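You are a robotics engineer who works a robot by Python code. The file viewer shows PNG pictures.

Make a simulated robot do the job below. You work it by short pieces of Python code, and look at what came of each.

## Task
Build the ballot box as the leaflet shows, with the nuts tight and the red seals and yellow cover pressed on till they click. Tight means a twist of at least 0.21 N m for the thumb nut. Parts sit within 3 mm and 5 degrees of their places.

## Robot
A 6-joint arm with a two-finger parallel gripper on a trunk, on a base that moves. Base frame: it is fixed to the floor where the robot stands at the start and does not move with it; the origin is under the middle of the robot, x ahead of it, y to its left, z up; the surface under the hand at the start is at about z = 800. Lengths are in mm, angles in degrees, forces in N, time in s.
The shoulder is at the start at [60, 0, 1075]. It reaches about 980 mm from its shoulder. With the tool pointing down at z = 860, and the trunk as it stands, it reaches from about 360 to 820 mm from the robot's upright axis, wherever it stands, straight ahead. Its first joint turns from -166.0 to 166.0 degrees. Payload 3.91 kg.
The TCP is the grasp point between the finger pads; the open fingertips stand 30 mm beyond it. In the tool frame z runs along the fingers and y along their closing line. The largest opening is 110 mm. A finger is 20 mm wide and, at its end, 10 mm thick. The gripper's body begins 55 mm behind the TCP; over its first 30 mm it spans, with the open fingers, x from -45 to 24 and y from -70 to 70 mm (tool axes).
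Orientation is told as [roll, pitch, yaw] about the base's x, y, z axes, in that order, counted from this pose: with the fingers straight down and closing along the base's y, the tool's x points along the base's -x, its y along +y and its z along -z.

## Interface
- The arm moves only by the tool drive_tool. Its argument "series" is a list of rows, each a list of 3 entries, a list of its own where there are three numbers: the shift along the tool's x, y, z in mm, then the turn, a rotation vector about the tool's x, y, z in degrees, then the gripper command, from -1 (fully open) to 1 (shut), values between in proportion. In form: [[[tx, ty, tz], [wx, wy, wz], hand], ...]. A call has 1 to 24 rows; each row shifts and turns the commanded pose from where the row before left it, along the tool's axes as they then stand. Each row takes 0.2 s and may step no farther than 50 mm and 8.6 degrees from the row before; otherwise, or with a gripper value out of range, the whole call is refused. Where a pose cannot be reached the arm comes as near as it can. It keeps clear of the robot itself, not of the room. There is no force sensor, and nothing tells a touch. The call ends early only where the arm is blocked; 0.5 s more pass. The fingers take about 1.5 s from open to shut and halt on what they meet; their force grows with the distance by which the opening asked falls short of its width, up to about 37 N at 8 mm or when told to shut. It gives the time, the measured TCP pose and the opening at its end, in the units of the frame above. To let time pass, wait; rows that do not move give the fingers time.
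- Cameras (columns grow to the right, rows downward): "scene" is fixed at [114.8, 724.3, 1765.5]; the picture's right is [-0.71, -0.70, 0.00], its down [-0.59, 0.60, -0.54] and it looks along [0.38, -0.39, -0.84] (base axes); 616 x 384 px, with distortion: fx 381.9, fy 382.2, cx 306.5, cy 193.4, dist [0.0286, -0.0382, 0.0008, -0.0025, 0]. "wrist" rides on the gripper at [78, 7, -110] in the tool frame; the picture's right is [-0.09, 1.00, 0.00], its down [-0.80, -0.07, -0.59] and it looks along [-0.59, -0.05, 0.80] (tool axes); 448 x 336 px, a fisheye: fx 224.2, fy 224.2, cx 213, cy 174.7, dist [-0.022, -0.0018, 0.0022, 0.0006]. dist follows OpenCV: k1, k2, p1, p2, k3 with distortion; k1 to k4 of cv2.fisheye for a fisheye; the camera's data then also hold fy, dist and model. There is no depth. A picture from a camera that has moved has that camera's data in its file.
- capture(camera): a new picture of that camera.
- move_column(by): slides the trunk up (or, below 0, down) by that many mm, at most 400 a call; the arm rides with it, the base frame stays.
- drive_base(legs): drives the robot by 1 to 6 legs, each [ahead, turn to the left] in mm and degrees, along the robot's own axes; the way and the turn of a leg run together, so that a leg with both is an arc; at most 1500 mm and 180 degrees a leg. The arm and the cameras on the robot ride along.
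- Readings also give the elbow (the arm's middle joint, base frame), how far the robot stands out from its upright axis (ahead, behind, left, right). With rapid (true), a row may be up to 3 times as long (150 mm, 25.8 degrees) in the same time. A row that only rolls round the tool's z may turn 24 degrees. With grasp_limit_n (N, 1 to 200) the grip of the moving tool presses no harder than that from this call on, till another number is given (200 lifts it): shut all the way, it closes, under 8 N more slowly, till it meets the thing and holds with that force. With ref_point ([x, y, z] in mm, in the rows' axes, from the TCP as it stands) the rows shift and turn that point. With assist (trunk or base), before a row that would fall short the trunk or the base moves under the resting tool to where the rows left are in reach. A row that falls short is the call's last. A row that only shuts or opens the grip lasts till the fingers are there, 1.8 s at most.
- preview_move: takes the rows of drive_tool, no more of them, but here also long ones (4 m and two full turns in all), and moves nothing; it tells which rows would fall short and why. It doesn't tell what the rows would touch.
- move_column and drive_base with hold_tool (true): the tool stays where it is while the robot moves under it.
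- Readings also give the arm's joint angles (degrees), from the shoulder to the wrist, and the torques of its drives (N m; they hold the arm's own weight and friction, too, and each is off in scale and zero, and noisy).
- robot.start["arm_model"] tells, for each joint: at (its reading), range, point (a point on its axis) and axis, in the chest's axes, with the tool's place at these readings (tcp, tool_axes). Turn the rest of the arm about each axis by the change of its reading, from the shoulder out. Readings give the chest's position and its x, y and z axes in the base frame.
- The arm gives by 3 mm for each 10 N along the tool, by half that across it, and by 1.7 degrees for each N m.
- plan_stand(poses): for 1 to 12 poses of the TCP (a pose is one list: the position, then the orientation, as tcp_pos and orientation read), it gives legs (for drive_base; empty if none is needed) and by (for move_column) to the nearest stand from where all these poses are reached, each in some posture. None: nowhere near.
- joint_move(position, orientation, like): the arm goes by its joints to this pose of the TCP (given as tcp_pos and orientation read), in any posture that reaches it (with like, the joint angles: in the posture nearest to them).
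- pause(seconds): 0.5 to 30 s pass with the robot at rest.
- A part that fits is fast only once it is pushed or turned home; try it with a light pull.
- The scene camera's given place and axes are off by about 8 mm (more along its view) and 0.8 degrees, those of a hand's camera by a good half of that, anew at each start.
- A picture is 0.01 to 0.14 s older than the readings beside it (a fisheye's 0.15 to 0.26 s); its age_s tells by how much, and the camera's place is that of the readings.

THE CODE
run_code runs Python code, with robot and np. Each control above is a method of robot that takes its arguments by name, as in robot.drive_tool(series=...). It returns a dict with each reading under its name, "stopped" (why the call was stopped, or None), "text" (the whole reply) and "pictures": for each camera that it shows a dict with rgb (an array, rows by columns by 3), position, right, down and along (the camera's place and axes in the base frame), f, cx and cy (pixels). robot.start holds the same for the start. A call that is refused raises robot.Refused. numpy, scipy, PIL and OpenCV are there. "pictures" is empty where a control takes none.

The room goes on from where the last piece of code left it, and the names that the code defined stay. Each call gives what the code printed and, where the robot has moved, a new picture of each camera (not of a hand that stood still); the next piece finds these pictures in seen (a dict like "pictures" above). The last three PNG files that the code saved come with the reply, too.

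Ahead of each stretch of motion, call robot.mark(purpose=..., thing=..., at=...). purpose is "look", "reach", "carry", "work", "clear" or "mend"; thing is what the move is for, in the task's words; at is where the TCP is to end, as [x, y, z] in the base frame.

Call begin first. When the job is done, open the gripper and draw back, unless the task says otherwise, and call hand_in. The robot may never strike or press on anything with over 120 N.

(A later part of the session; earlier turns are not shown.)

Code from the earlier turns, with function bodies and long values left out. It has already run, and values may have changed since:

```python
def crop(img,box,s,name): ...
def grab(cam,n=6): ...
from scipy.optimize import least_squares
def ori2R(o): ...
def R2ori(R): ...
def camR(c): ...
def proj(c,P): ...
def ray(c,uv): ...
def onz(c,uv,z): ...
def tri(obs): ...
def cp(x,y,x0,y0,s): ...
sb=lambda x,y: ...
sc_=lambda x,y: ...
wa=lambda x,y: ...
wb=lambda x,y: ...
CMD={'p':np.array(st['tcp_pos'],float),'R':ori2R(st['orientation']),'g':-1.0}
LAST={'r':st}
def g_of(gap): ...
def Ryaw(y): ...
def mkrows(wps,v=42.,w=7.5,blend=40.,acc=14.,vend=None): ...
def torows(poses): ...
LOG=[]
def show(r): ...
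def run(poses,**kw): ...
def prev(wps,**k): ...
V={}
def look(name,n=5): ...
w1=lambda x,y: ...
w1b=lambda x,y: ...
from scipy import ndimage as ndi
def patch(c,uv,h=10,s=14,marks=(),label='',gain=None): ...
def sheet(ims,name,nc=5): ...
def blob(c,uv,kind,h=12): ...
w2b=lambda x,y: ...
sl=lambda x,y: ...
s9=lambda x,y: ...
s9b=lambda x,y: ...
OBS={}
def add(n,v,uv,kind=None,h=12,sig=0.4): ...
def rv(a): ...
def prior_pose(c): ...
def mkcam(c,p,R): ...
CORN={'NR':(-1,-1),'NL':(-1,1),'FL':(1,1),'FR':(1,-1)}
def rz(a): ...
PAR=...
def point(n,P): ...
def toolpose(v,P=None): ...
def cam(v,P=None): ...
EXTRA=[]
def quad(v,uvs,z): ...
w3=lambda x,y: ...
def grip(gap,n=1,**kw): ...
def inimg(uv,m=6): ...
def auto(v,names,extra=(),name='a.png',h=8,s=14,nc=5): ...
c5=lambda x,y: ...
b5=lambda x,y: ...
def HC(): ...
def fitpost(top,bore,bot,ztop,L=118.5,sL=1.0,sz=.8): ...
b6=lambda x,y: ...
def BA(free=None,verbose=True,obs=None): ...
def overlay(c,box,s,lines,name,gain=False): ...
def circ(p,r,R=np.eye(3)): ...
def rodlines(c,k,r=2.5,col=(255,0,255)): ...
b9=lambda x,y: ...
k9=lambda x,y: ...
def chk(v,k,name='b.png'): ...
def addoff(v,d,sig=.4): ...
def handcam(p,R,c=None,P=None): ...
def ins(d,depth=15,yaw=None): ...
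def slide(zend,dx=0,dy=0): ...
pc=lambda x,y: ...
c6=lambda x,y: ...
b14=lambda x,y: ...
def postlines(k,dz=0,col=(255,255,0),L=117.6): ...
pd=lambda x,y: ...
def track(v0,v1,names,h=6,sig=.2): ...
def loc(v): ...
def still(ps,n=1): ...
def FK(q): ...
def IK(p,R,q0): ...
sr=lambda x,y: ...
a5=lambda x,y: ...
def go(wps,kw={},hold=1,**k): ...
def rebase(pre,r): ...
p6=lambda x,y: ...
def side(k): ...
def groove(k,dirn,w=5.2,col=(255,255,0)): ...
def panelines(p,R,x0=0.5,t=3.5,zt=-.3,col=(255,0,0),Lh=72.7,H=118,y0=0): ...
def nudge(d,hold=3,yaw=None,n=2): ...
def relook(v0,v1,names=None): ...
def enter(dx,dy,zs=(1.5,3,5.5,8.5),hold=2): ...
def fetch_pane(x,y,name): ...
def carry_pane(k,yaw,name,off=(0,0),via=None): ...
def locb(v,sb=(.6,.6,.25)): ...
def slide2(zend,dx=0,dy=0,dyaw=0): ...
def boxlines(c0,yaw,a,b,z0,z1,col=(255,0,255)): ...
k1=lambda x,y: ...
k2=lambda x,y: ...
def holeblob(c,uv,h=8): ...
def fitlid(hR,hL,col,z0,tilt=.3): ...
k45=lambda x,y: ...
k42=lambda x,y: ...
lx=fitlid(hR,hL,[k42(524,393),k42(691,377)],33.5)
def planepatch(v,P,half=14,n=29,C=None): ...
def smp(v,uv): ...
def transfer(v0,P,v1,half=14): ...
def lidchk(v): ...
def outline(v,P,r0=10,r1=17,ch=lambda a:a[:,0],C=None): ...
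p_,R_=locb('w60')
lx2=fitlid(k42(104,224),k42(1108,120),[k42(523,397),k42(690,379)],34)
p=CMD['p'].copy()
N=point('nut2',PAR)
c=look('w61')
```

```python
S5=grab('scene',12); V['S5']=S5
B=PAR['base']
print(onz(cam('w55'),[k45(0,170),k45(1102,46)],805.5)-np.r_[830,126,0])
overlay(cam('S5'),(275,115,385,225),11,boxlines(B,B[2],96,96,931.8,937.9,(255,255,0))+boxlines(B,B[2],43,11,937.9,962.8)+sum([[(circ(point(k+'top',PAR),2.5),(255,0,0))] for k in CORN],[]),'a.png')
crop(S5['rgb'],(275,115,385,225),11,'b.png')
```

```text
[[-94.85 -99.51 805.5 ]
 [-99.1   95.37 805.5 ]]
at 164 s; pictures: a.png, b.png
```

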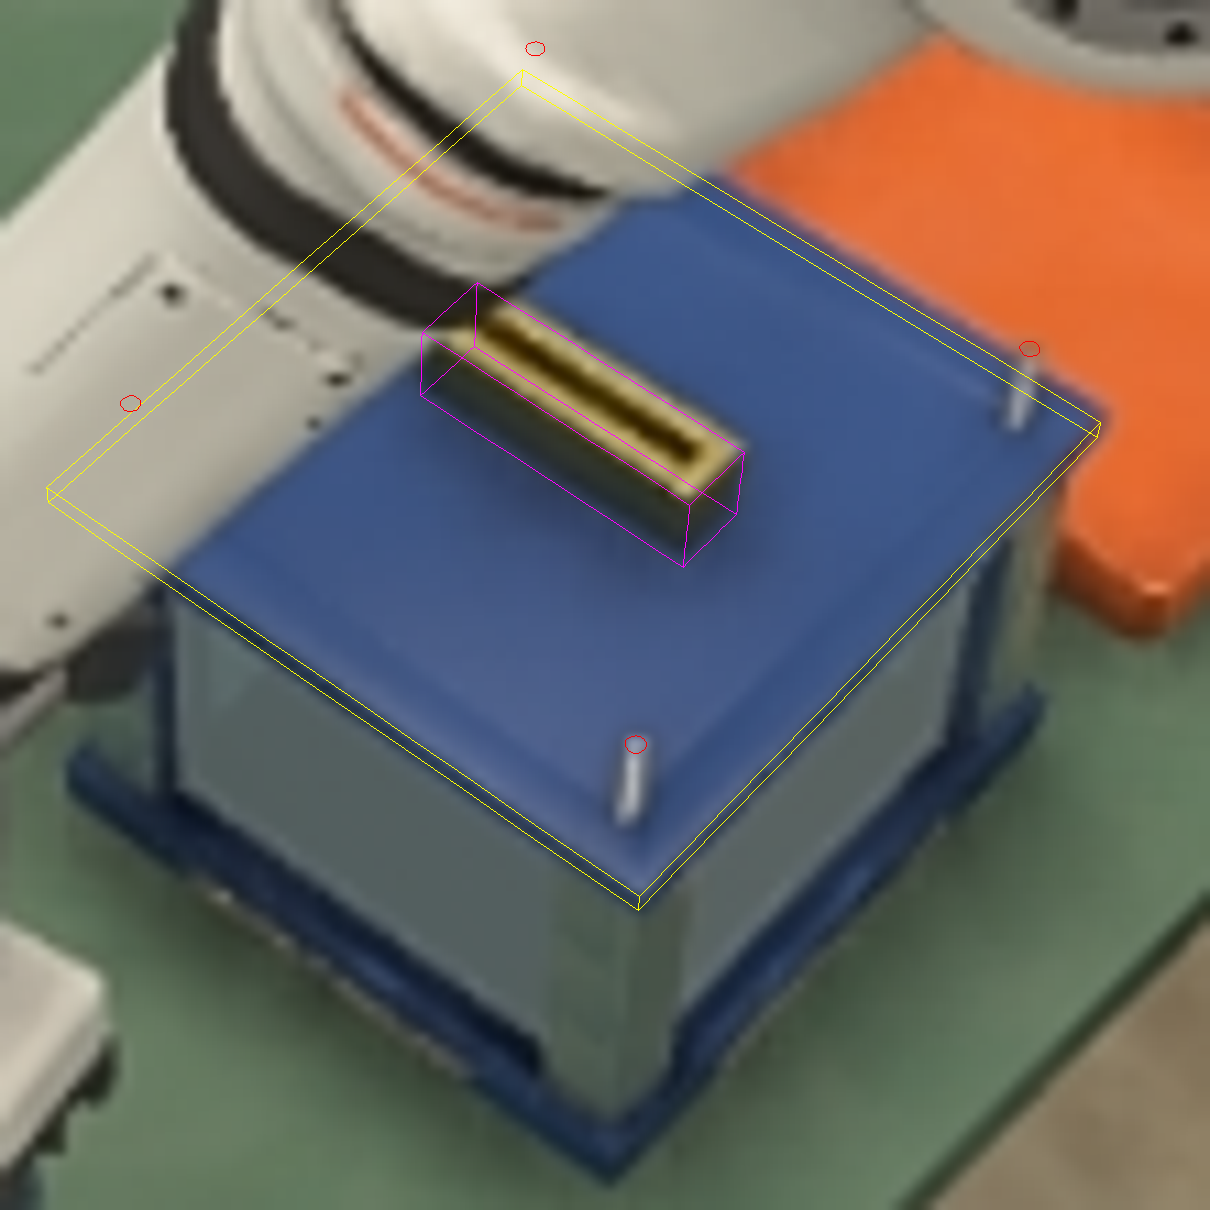

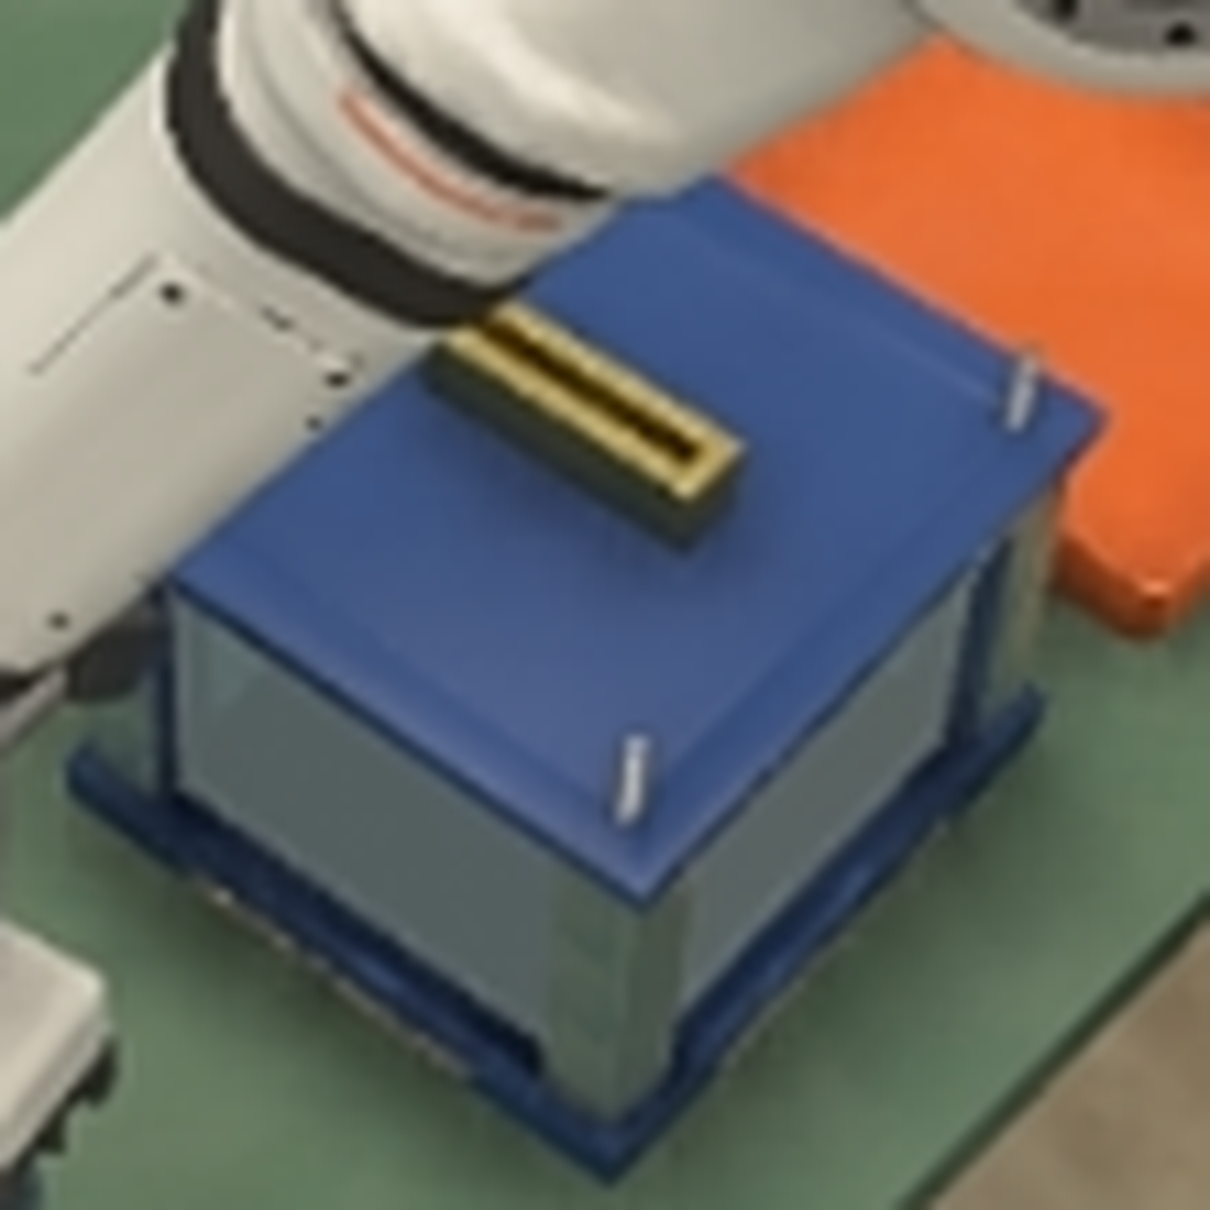

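```python
# post top height from several views
for v in ['w53','w49','w32','w37','w42']: pass
def corner_tri(P,vs,half=5):
    P=np.array(P,float)
    for it in range(3):
        ob=[(cam(vs[0]),proj(cam(vs[0]),P)[0])]+[(cam(v),transfer(vs[0],P,v,half)[0]) for v in vs[1:]]
        P,res=tri(ob)
    return P,res
p53=lambda x,y:cp(x,y,120,20,5.5)
for nm,uv4 in [('NL',[(943,59),(1043,60),(1049,158),(946,157)]),('NR',[(196,148),(305,122),(322,222),(219,249)]),('FL',[(957,688),(1040,685),(1035,762),(954,766)]),('FR',[(348,768),(436,755),(454,832),(366,843)])]:
    U=[p53(*q) for q in uv4]
    for z in (930,933,936): Q=onz(cam('w53'),U,z); print(nm,z,(Q.mean(0)-point(nm+'top',PAR))[:2],np.mean([np.linalg.norm(Q[i]-Q[i-1]) for i in range(4)]).round(2),end=' | ')
    print()
# lid thickness through the holes
def ll(t): return [(circ(lx[:3]+rv(lx[3:6])@[80,s*80,z],3.5),col) for s in(-1,1) for z,col in((0,(255,255,0)),(6,(255,0,0)),(8,(0,255,255)))]
C=handcam(np.zeros(3),np.eye(3),V['w57'])
sheet([overlay(C,(311,18,331,38),26,ll(8),None),overlay(C,(76,43,96,63),26,ll(8),None)],'a.png',2)
def nl(P): return [(circ(P-[0,0,z],13.5),col) for z,col in((0,(255,255,0)),(10,(255,0,0)),(14,(0,255,255)))]
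V['w61']['vs']=np.array([1.5,1.5,1.5,.15,.15,.3]); auto('w61',['seal1','seal2','nut2'],name='c.png'); loc('w61')
sheet([overlay(cam('w54'),(55,110,100,155),13,nl(point('nut3',PAR)),None,True),overlay(cam('w61'),(188,103,233,148),13,nl(point('nut2',PAR)),None,True)],'b.png',2)
```

```text
NL 930 [-0.58  0.73] 23.92 | NL 933 [-0.65 -0.43] 23.65 | NL 936 [-0.72 -1.6 ] 23.39 | 
NR 930 [-0.59 -0.71] 23.79 | NR 933 [-0.8  -0.09] 23.52 | NR 936 [-1.    0.53] 23.26 | 
FL 930 [1.09 1.14] 24.45 | FL 933 [-0.76 -0.17] 24.18 | FL 936 [-2.61 -1.48] 23.91 | 
FR 930 [ 1.57 -0.65] 24.33 | FR 933 [-0.42 -0.18] 24.06 | FR 936 [-2.42  0.3 ] 23.79 | 
cost 28.70225570510191 205
v_w61 [-0.46 -0.22  0.6   0.01  0.02  0.09] +- [0.24 0.29 0.44 0.15 0.14 0.13]
{}
at 164 s; pictures: a.png, c.png, b.png
```

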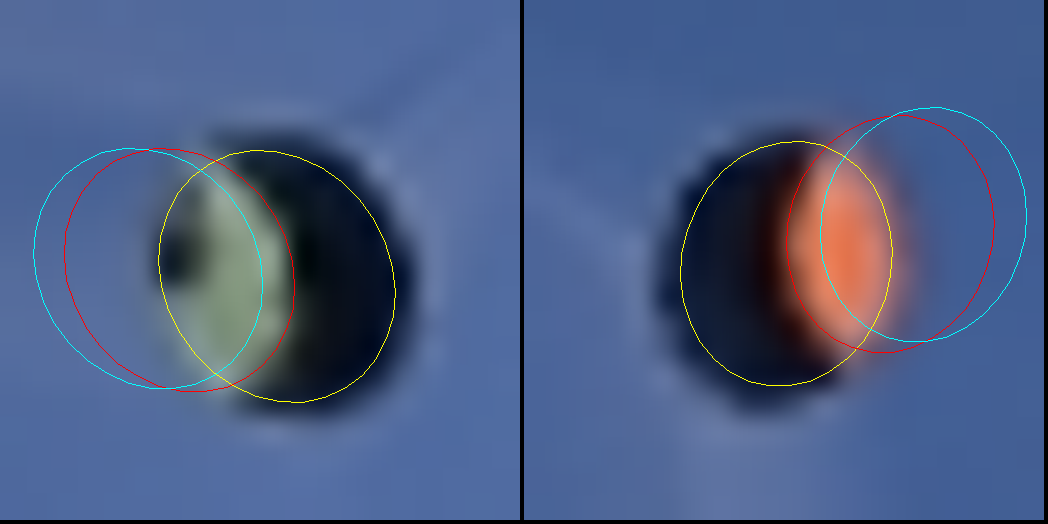

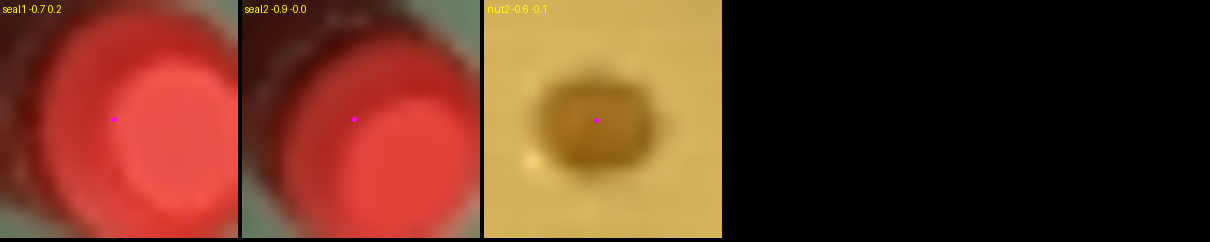

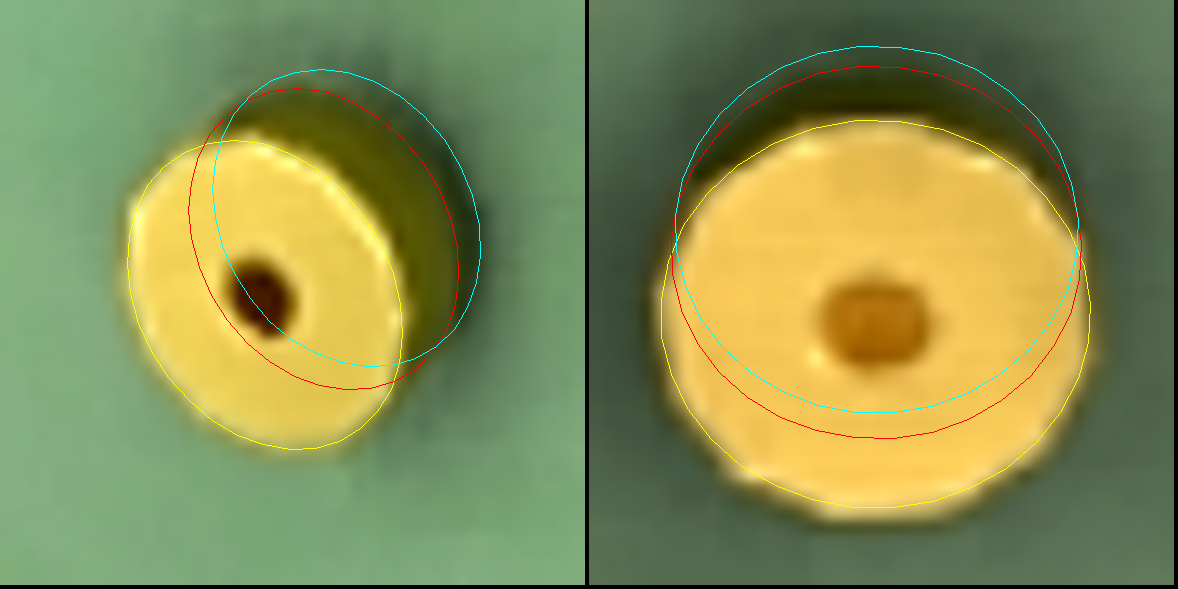

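```python
ZP=932.5; ZL=940.3
def nut_in_tool(v,z0,uv=None):
    C=handcam(np.zeros(3),np.eye(3),V[v]); P=np.array([0,0,z0]) if uv is None else onz(C,uv,z0)
    A=np.radians(np.arange(0,360,4)); rr=np.arange(10,17,.1)
    for it in range(3):
        out=[]
        for a in A:
            g=smp(v,proj(C,P+np.c_[rr*np.cos(a),rr*np.sin(a),0*rr]))[:,0]; out.append(rr[np.argmax(-np.gradient(ndi.gaussian_filter1d(g,3)))])
        out=np.array(out); s=least_squares(lambda x:x[0]+x[1]*np.cos(A)+x[2]*np.sin(A)-out,[13.5,0,0],loss='soft_l1',f_scale=.2); P=P+[s.x[1],s.x[2],0]
    F=((out-s.x[0])*np.exp(-12j*A)).mean()*2
    print(v,'nut in tool',P,'r',s.x[0].round(2),'vertex',(-np.degrees(np.angle(F))/12%30).round(1),abs(F).round(2)); return P,s.x[0]
p_,R_=toolpose('w61'); print(p_,R2ori(R_)); n_=(point('nut2',PAR)-p_)@R_; print(n_); P,rad=nut_in_tool('w61',n_[2])
d=R_@(P-[0,0,22.7]); print(d)
go([(CMD['p']+d,None,42)],v=14,acc=8,hold=0)
grip(0,grasp_limit_n=30)
c=look('w62'); crop(c['rgb'],(150,70,280,190),8,'b.png')
```

```text
[557.74 440.79 866.02] [  0.35  -0.08 102.06]
[-0.55 -1.5  55.51]
w61 nut in tool [-0.84 -1.59 55.51] r 13.62 vertex 16.3 0.19
[  1.17   1.16 -32.82]
t 165.6 tcp [557.0, 443.2, 834.0] [0.2, -0.3, 102.0] gap 41.6 err [-2.92  1.1   0.82] [0.25 0.26 0.  ] stop None 
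   q [17.7, 43.8, 0.0, 105.6, 0.7, 30.7, -64.5] tq [-0.26, -21.51, -0.22, -6.34, -0.05, 0.02, 0.04]
t 166.7 tcp [556.7, 443.0, 833.5] [0.2, -0.3, 102.0] gap 26.3 err [-3.22  0.9   0.32] [0.25 0.26 0.  ] stop None 
   q [17.7, 43.8, 0.0, 105.6, 0.7, 30.6, -64.5] tq [-0.42, -20.74, 0.01, -6.27, -0.1, 0.09, 0.05]
w62 cam in tool [  78.22    5.37 -108.39]
at 167 s; pictures: scene, wrist, b.png
```

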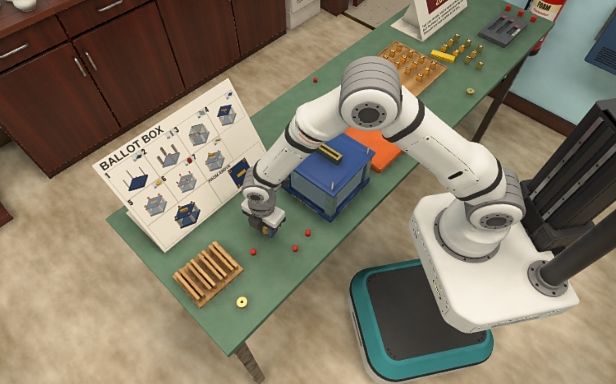

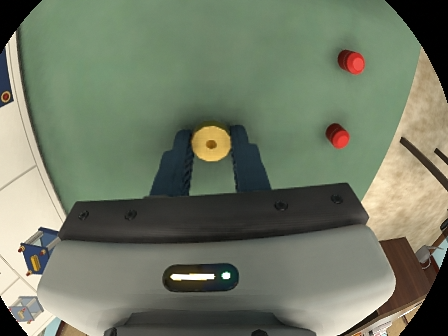

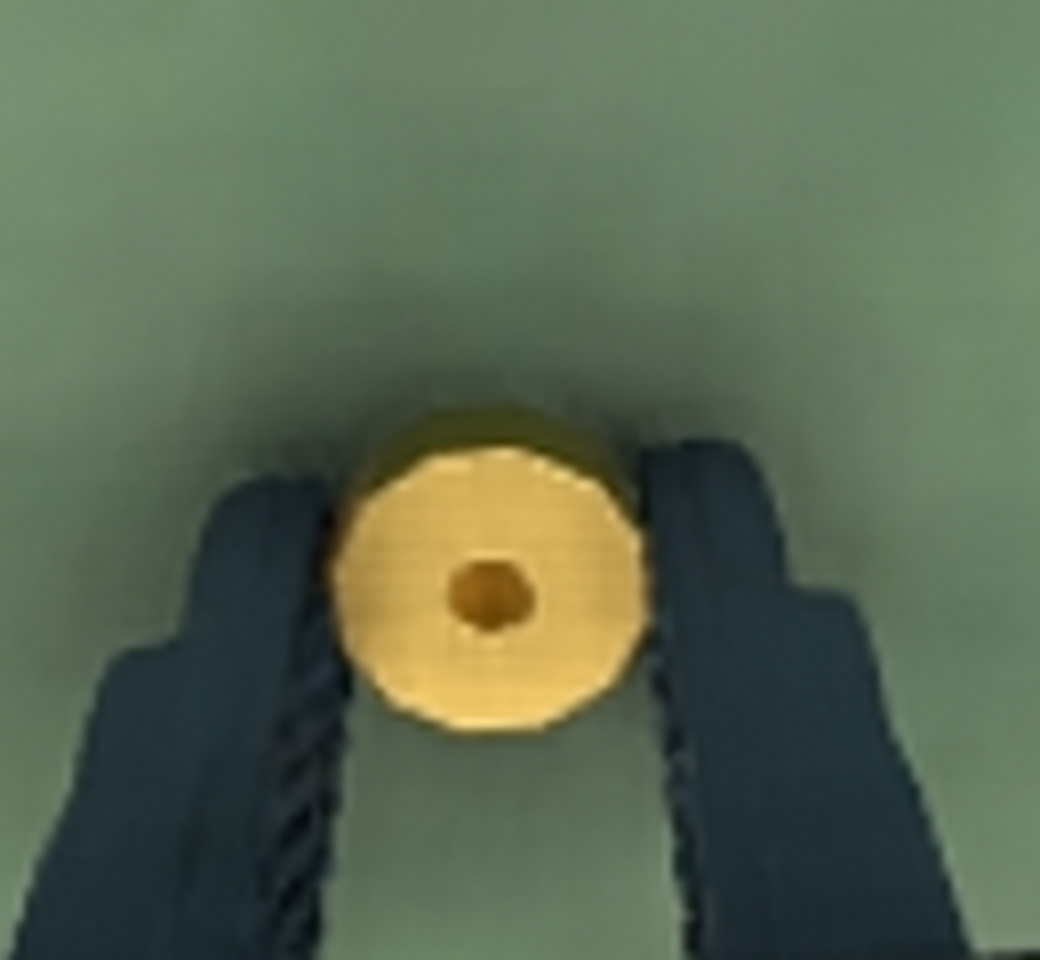

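```python
def nuthand(v,n,lm):
    V[v]['vs']=np.array([1.5,1.5,1.5,.15,.15,.3]); auto(v,lm,name='c.png'); loc(v); p_,R_=toolpose(v); z0=((point(n,PAR)-p_)@R_)[2]; print(p_); return nut_in_tool(v,z0)
NH,rad=nuthand('w62','nut2',['seal1','seal2'])
def carry_nut(k,yaw,name,via,off=(0,0)):
    T=point(k+'top',PAR)-Ryaw(yaw)@(NH+[0,0,13.5])+[off[0],off[1],0]; p=CMD['p'].copy(); print('T',T)
    robot.mark(purpose='carry',thing='thumb nut',at=[T[0],T[1],977])
    ps=mkrows(via+[((T[0],T[1],1040),yaw),((T[0],T[1],T[2]+20),yaw)],blend=25,acc=11)
    ps+=[(T+[0,0,z],Ryaw(yaw),CMD['g']) for z in (14.5,10.5,8,7,7,7)]
    run(ps); c=look(name); c['vs']=np.array([1.5,1.5,1.5,.15,.15,.3]); return c
p=CMD['p'].copy()
carry_nut('FL',180,'w63',[((p[0],p[1],900),106),((p[0]+10,p[1]-20,1040),140)])
auto('w63',[],['NLtop','NRtop','FRtop','FLtop','leafBR','trFR']); crop(V['w63']['rgb'],(150,70,280,190),8,'b.png')
```

```text
cost 28.871721278266854 209
v_w62 [-0.46  0.53  0.11  0.02  0.01  0.06] +- [0.47 0.41 0.64 0.15 0.15 0.22]
{}
[557.9  443.22 832.93]
w62 nut in tool [ 1.69 -0.   22.42] r 13.55 vertex 14.1 0.16
T [ 624.71  289.33 1004.67]
t 171.0 tcp [623.3, 292.0, 1009.6] [0.0, -0.4, 179.8] gap 26.3 err [-1.41  2.67 -2.07] [ 0.   0.4 -0.2] stop None 
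   q [36.1, 24.6, 0.0, 105.1, 0.3, 50.6, -160.2] tq [-0.07, -18.37, -0.46, -8.27, 0.03, 0.13, -0.02]
w63 cam in tool [  80.26    7.72 -109.86]
at 171 s; pictures: scene, wrist, c.png, a.png, b.png
```

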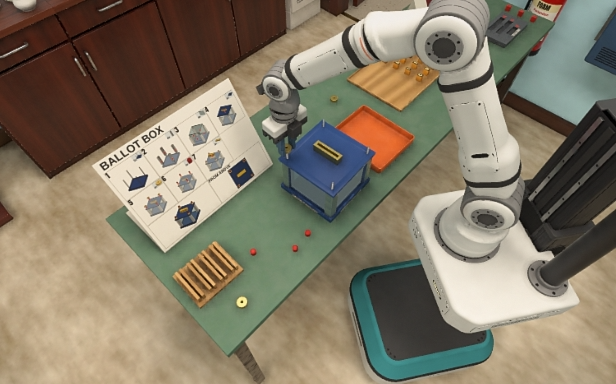

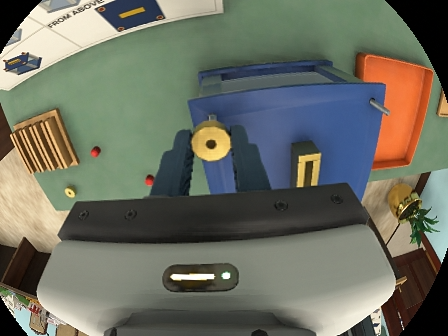

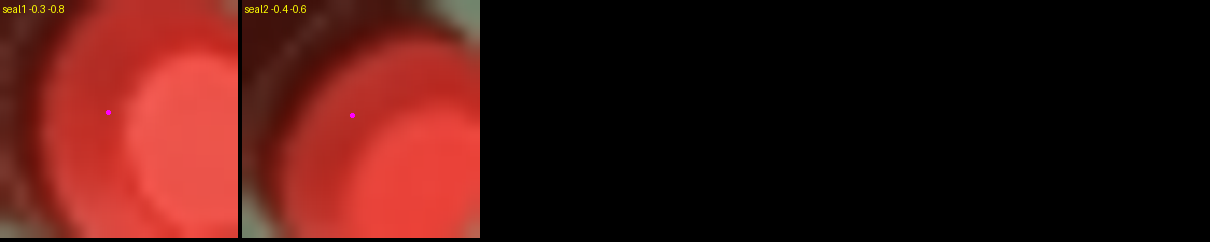

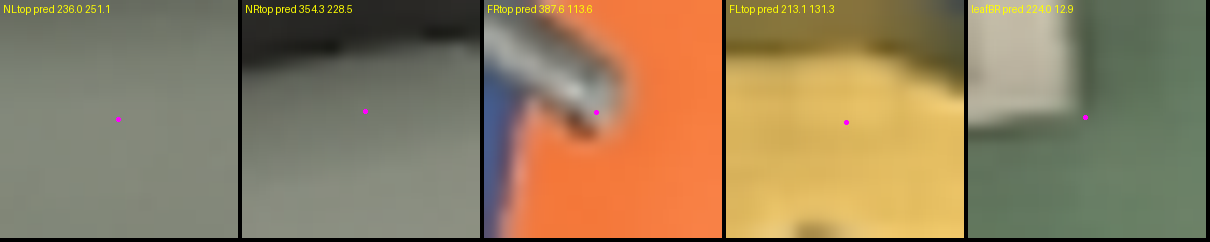

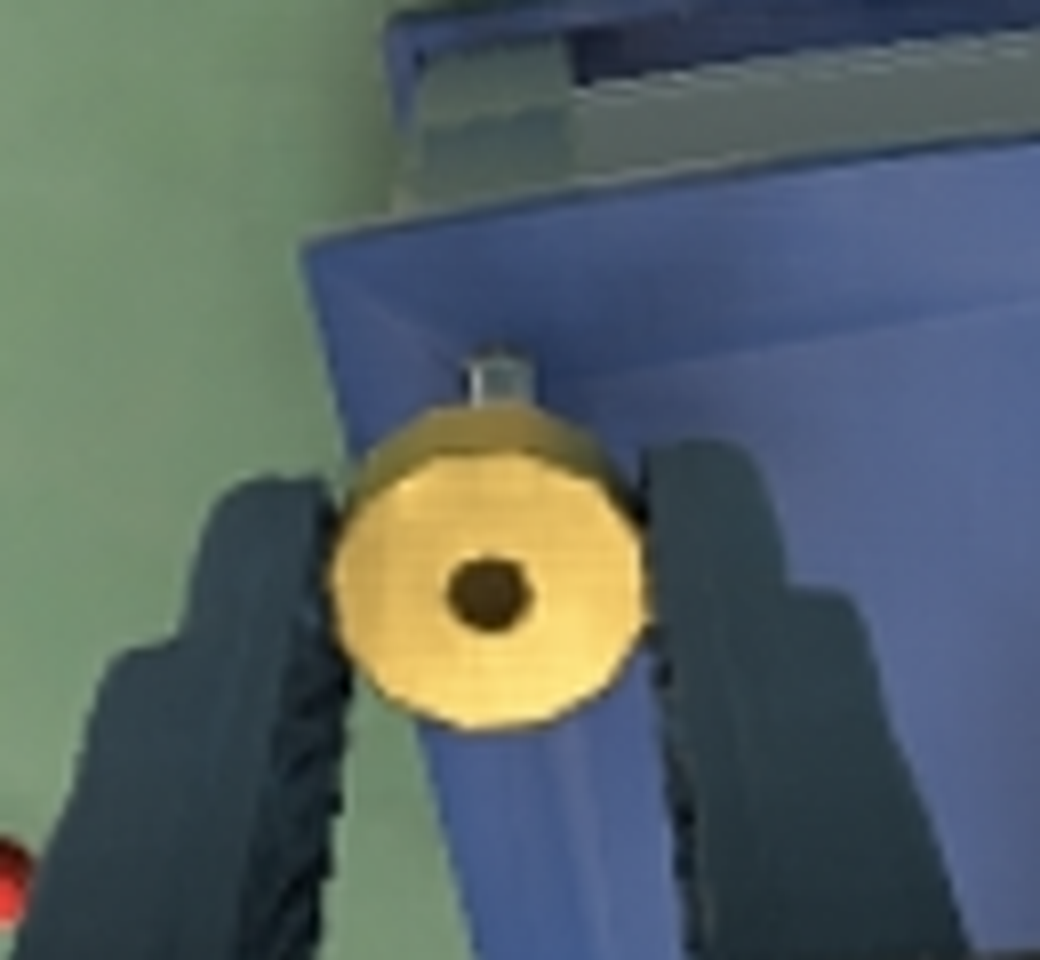

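```python
PAR['top']=np.array([553.6,203.9,940.5,4.6])
_point=point
def point(n,P):
    if n[:2] in('tc','cc') and n[2:] in CORN:
        t=P['top']; s=CORN[n[2:]]; q=[97.5*s[0],97.5*s[1],0] if n[:2]=='tc' else [43.1*s[0],11.05*s[1],24.9]; return t[:3]+rz(t[3])@np.array(q)
    if n[:2] in CORN and n[2:]=='base': return np.r_[_point(n[:2]+'top',P)[:2],P['top'][2]]
    return _point(n,P)
print(onz(HC(),[k42(11,163),k42(1192,36)],34.2))
addoff('w63',{'FRtop':(0,-.9),'leafBR':(-.3,-.3)},.35)
u,d,e=transfer('w53',point('trFR',PAR),'w63'); add('trFR','w63',u); print(d,e)
auto('w63',['seal3','nut1'],['tcFL','tcFR','ccFL','ccFR','FLbase','FRbase'],h=8,s=16,nc=4)
```

```text
[[ 97.8  -97.79  34.2 ]
 [ 97.54  98.62  34.2 ]]
[ 0.74 -0.44] 18.575725474065923
at 171 s; pictures: a.png
```

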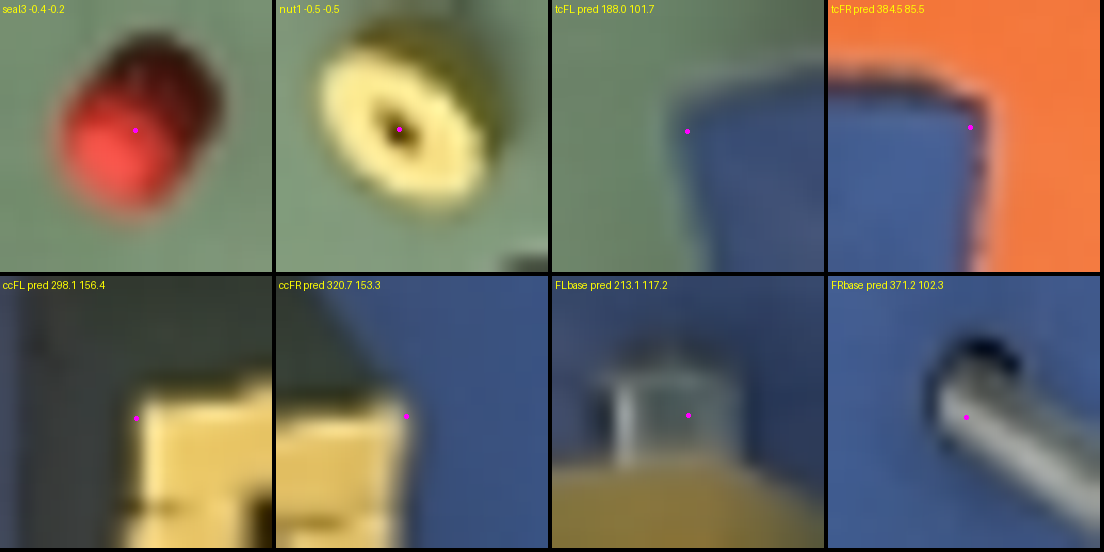

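```python
addoff('w63',{'tcFL':(-.7,-.8),'tcFR':(.75,-.55),'ccFL':(.35,-1.0),'ccFR':(0,-.9),'FRbase':(-.2,-.9)},.4); addoff('w63',{'FLbase':(-.7,-.6)},.2)
def point(n,P):
    if n[:2] in('tc','cc') and n[2:] in CORN:
        t=P['top']; s=CORN[n[2:]]; q=[97.9*s[0],97.9*s[1],0] if n[:2]=='tc' else [43.1*s[0],11.05*s[1],24.9]; return t[:3]+rz(t[3])@np.array(q)
    if n[:2] in CORN and n[2:]=='base': return np.r_[_point(n[:2]+'top',P)[:2],P['top'][2]]
    return _point(n,P)
def loct(v,sb=(.4,.4,.15),stp=(.7,.7,.8,.3)):
    b0=PAR['base'].copy(); t0=PAR['top'].copy(); keep=list(EXTRA)
    EXTRA[:]=[lambda P:(P['base']-b0)/[*sb,1e-3,1e-3,1e-3,1e-3],lambda P:(P['top']-t0-np.r_[P['base'][:2]-b0[:2],0,P['base'][2]-b0[2]])/stp]
    try: BA(free=['v_'+v,'base','top'],obs=lambda k:k[1]==v)
    finally: EXTRA[:]=keep
    p_,R_=toolpose(v); print('tool',p_,R2ori(R_),'cmd',CMD['p']); return p_,R_
def nutchk(v,k,name='b.png'):
    p_,R_=toolpose(v); m=p_+R_@(NH+[0,0,13.5]); d=point(k+'top',PAR)-m; print('d',d); C=cam(v)
    t=point(k+'top',PAR);f=point(k+'base',PAR); q=t-C['position']; n=np.array([-q[1],q[0],0]); n/=np.linalg.norm(n); col=(255,0,255)
    overlay(C,(186,105,236,165),16,[([t+2.5*n,f+2.5*n],col),([t-2.5*n,f-2.5*n],col),(circ(t,2.5),col),(circ(f,2.5),col),(circ(m,3.4),(255,0,0)),(circ(p_+R_@NH,13.5),(255,0,0)),(circ(p_+R_@NH,3.4),(255,0,0))],name); return d
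loct('w63'); d=nutchk('w63','FL'); nut_in_tool('w63',NH[2])
```

```text
cost 33.0162308071459 232
v_w63 [-0.77 -0.52 -0.3   0.04  0.01  0.01] +- [0.41 0.38 0.34 0.07 0.11 0.06]
base [553.03 203.28   4.59  79.94  79.99 813.45 968.75] +- [0.32 0.32 0.1  0.   0.   0.   0.  ]
top [553.56 203.39 940.29   4.6 ] +- [0.4  0.42 0.44 0.16]
{}
tool [ 623.75  290.42 1009.94] [ -0.08  -0.28 179.89] cmd [ 624.71  289.33 1011.67]
d [ 1.05 -1.06 -5.26]
w63 nut in tool [ 1.72 -0.14 22.42] r 13.31 vertex 15.3 0.1
at 171 s; pictures: b.png
```

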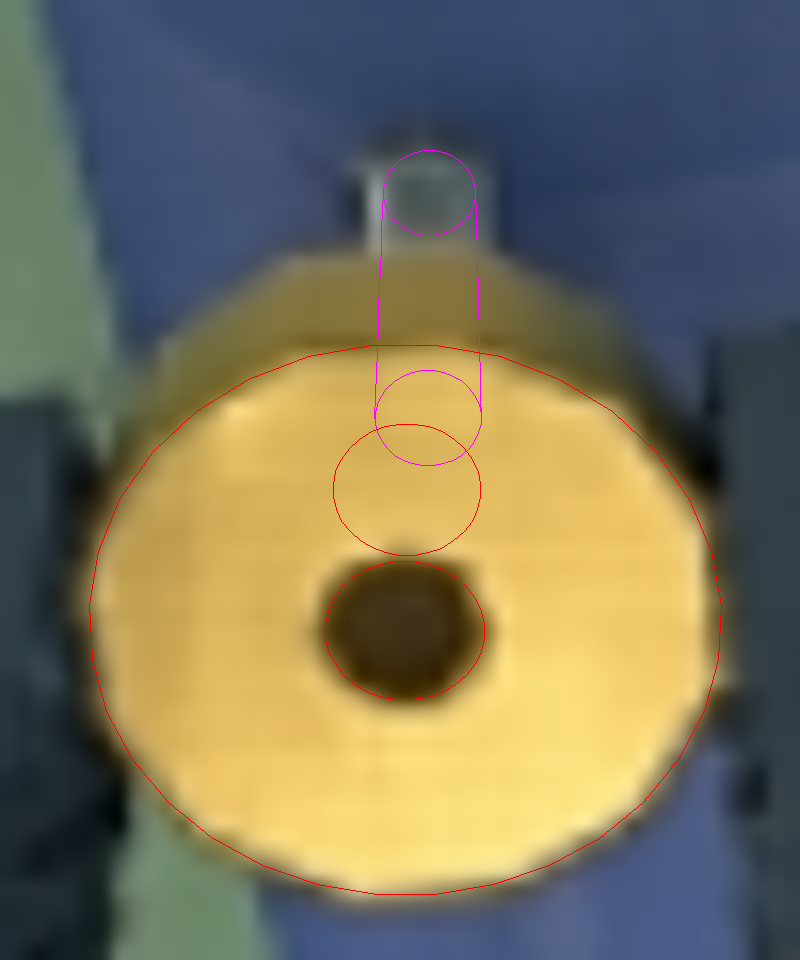

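```python
enter(1.1,-1.1,zs=(1.5,3.5,6,8.5,10.5))
c=look('w64',3); crop(c['rgb'],(170,90,260,180),9,'b.png')
```

```text
t 172.5 tcp [625.1, 289.0, 1000.4] [-0.2, -0.6, 179.8] gap 26.3 err [-0.71  0.77 -0.77] [ 0.2  0.6 -0.2] stop None 
   q [36.4, 25.6, 0.0, 105.5, 0.5, 49.4, -160.7] tq [1.46, -18.25, -0.27, -8.37, -0.49, -0.2, 0.01]
w64 cam in tool [  79.88    6.93 -109.87]
at 173 s; pictures: scene, wrist, b.png
```

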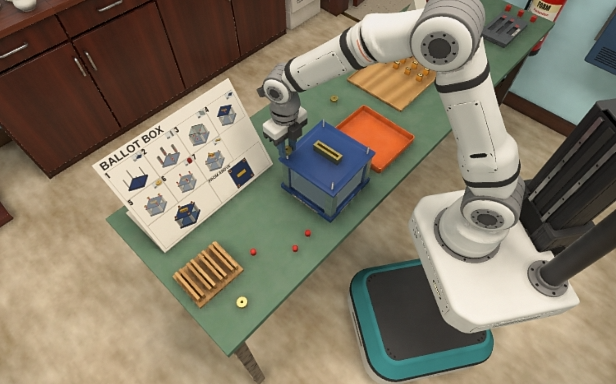

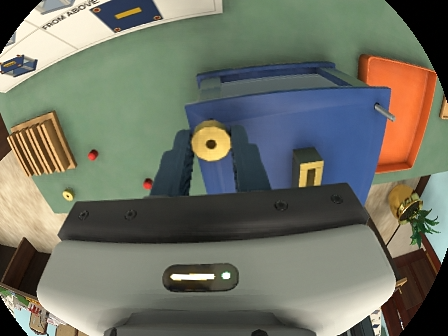

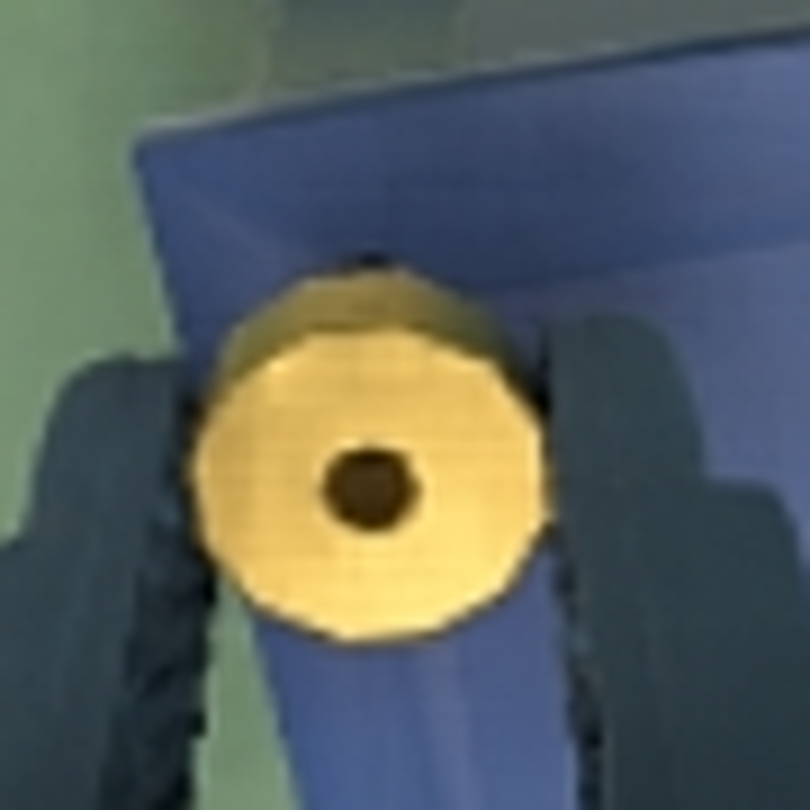

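```python
robot.mark(purpose='work',thing='thumb nut',at=[625,289,977])
enter(0,.7,zs=(2,4,6),hold=1)
c=look('w65',3); crop(c['rgb'],(170,90,260,180),9,'b.png')
```

```text
t 173.6 tcp [626.0, 289.7, 994.7] [-0.1, -0.5, 179.8] gap 25.3 err [ 0.19  0.77 -0.47] [ 0.1  0.5 -0.2] stop None 
   q [36.3, 26.2, 0.0, 105.5, 0.4, 48.7, -160.5] tq [-0.55, -19.02, -0.19, -8.32, -0.17, -0.33, 0.05]
w65 cam in tool [  80.37    7.12 -109.62]
at 174 s; pictures: scene, wrist, b.png
```

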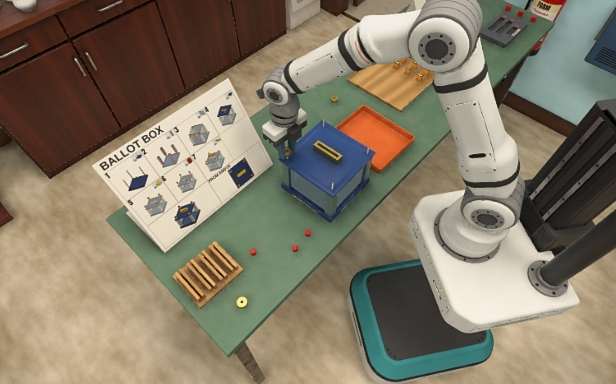

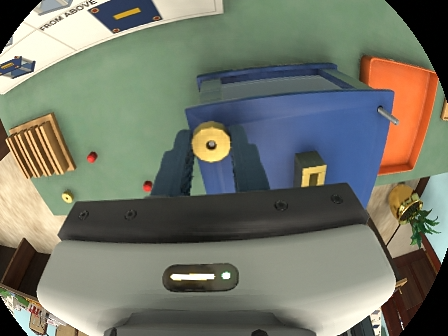

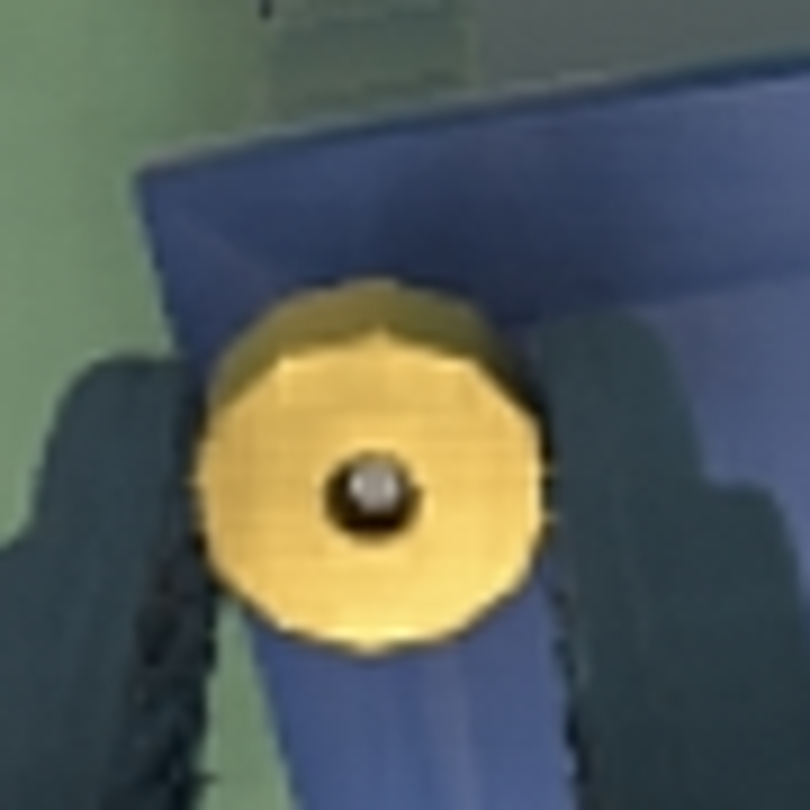

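```python
enter(.2,0,zs=(2.5,5,7.5,10),hold=1)
c=look('w66',3); crop(c['rgb'],(170,90,260,180),9,'b.png')
```

```text
t 174.7 tcp [625.3, 290.3, 984.3] [-0.1, -0.5, 179.8] gap 25.3 err [-0.71  1.37 -0.87] [ 0.1  0.5 -0.2] stop None 
   q [36.3, 26.9, 0.0, 106.0, 0.3, 47.5, -160.5] tq [-0.37, -18.79, -0.3, -8.13, -0.03, -0.16, 0.07]
w66 cam in tool [  78.17    7.83 -110.3 ]
at 175 s; pictures: scene, wrist, b.png
```

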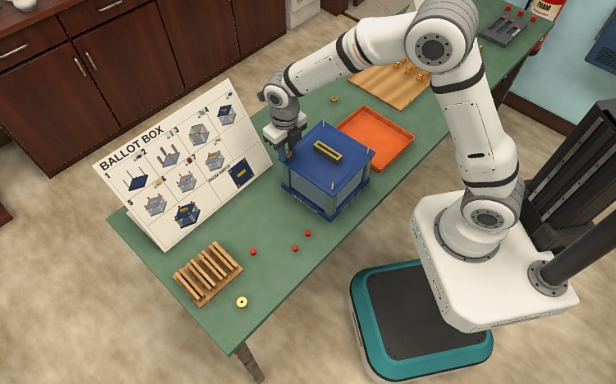

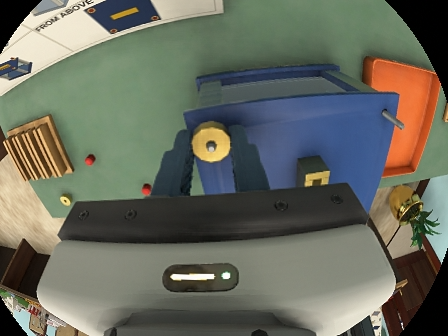

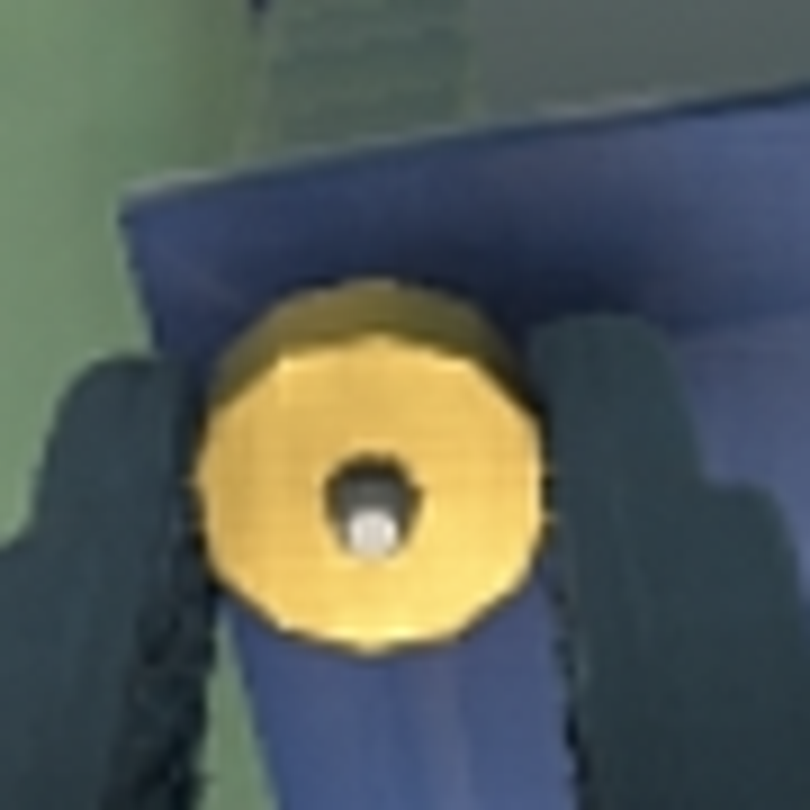

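```python
enter(0,0,zs=(2.5,5,7,8),hold=1)
c=look('w67',3); crop(c['rgb'],(170,90,260,180),9,'b.png')
```

```text
t 175.8 tcp [626.3, 289.4, 980.3] [0.0, -0.6, 179.8] gap 25.3 err [0.29 0.47 3.13] [ 0.   0.6 -0.2] stop None 
   q [36.2, 27.5, 0.0, 106.0, 0.2, 47.2, -160.3] tq [-0.59, -14.62, -0.01, -6.15, 0.23, -0.7, -0.03]
w67 cam in tool [  79.68    7.62 -110.04]
at 176 s; pictures: scene, wrist, b.png
```

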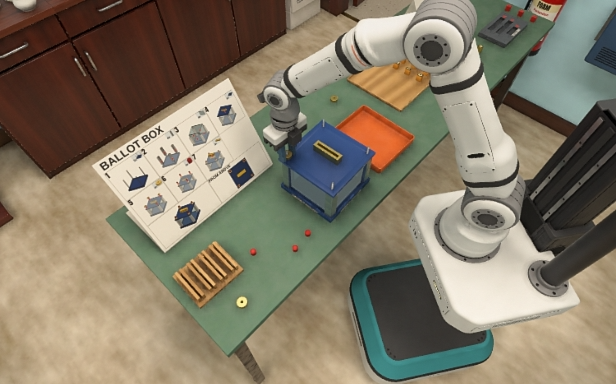

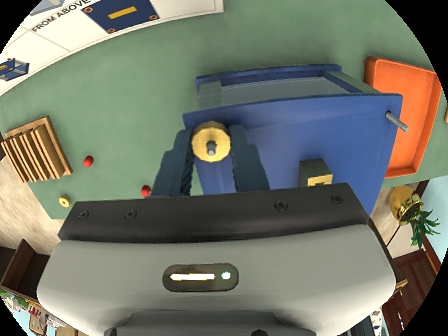

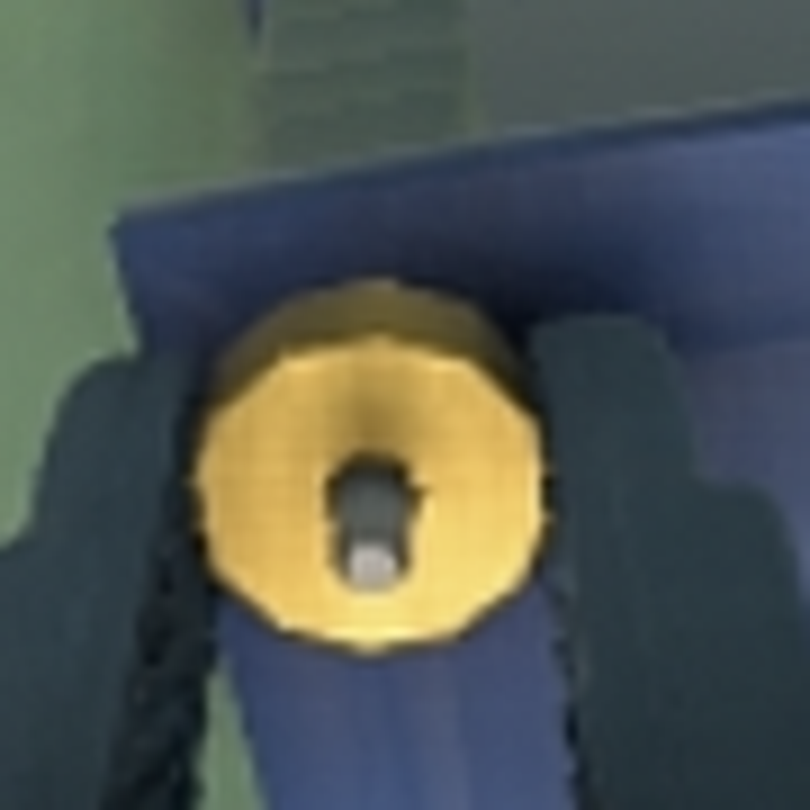

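```python
NH,rad=nut_in_tool('w67',22.4)
def turn(deg,step=15,dz=0,hold=1,**kw):
    n=int(np.ceil(abs(deg)/step)); a=deg/n; ref=np.array([NH[0],NH[1],0.])
    rows=[[[0,0,0],[0,0,float(a)],CMD['g']]]*n+[[[0,0,float(dz)],[0,0,0],CMD['g']]]*(1 if (dz or hold) else 0)
    r=robot.drive_tool(series=rows,ref_point=[float(x) for x in ref],**kw); LAST['r']=r
    c0=CMD['p']+CMD['R']@ref; CMD['R']=CMD['R']@rv([0,0,deg]); CMD['p']=c0-CMD['R']@ref+CMD['R']@[0,0,dz]
    LOG.append(({k:v for k,v in r.items() if k!='pictures'},dict(CMD))); show(r)
    if r['stopped']: print(r['text']); raise RuntimeError('stopped')
    return r
nudge((0,0,1.2),hold=0,n=1)
turn(120,grasp_limit_n=20)
c=look('w68',3); crop(c['rgb'],(170,90,260,180),9,'b.png'); nut_in_tool('w68',22.4)
```

```text
w67 nut in tool [ 0.92 -0.09 22.4 ] r 13.25 vertex 8.5 0.18
t 176.2 tcp [626.3, 289.4, 980.3] [0.0, -0.5, 179.8] gap 25.3 err [0.29 0.47 1.93] [ 0.   0.5 -0.2] stop None 
   q [36.2, 27.3, 0.0, 106.1, 0.2, 47.1, -160.4] tq [-0.09, -15.65, -0.23, -6.2, 0.11, -0.31, -0.02]
t 178.2 tcp [626.3, 290.9, 979.7] [0.3, -0.1, 60.5] gap 25.3 err [-1.01  1.03  1.33] [0.24 0.21 0.5 ] stop None 
   q [36.2, 27.4, 0.0, 106.1, 0.3, 46.6, -41.0] tq [-0.63, -14.84, -0.03, -7.69, 0.34, -0.71, 0.04]
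w68 cam in tool [  78.75    6.7  -110.5 ]
w68 nut in tool [ 1.33  0.11 22.4 ] r 13.34 vertex 6.2 0.23
at 178 s; pictures: scene, wrist, b.png
```

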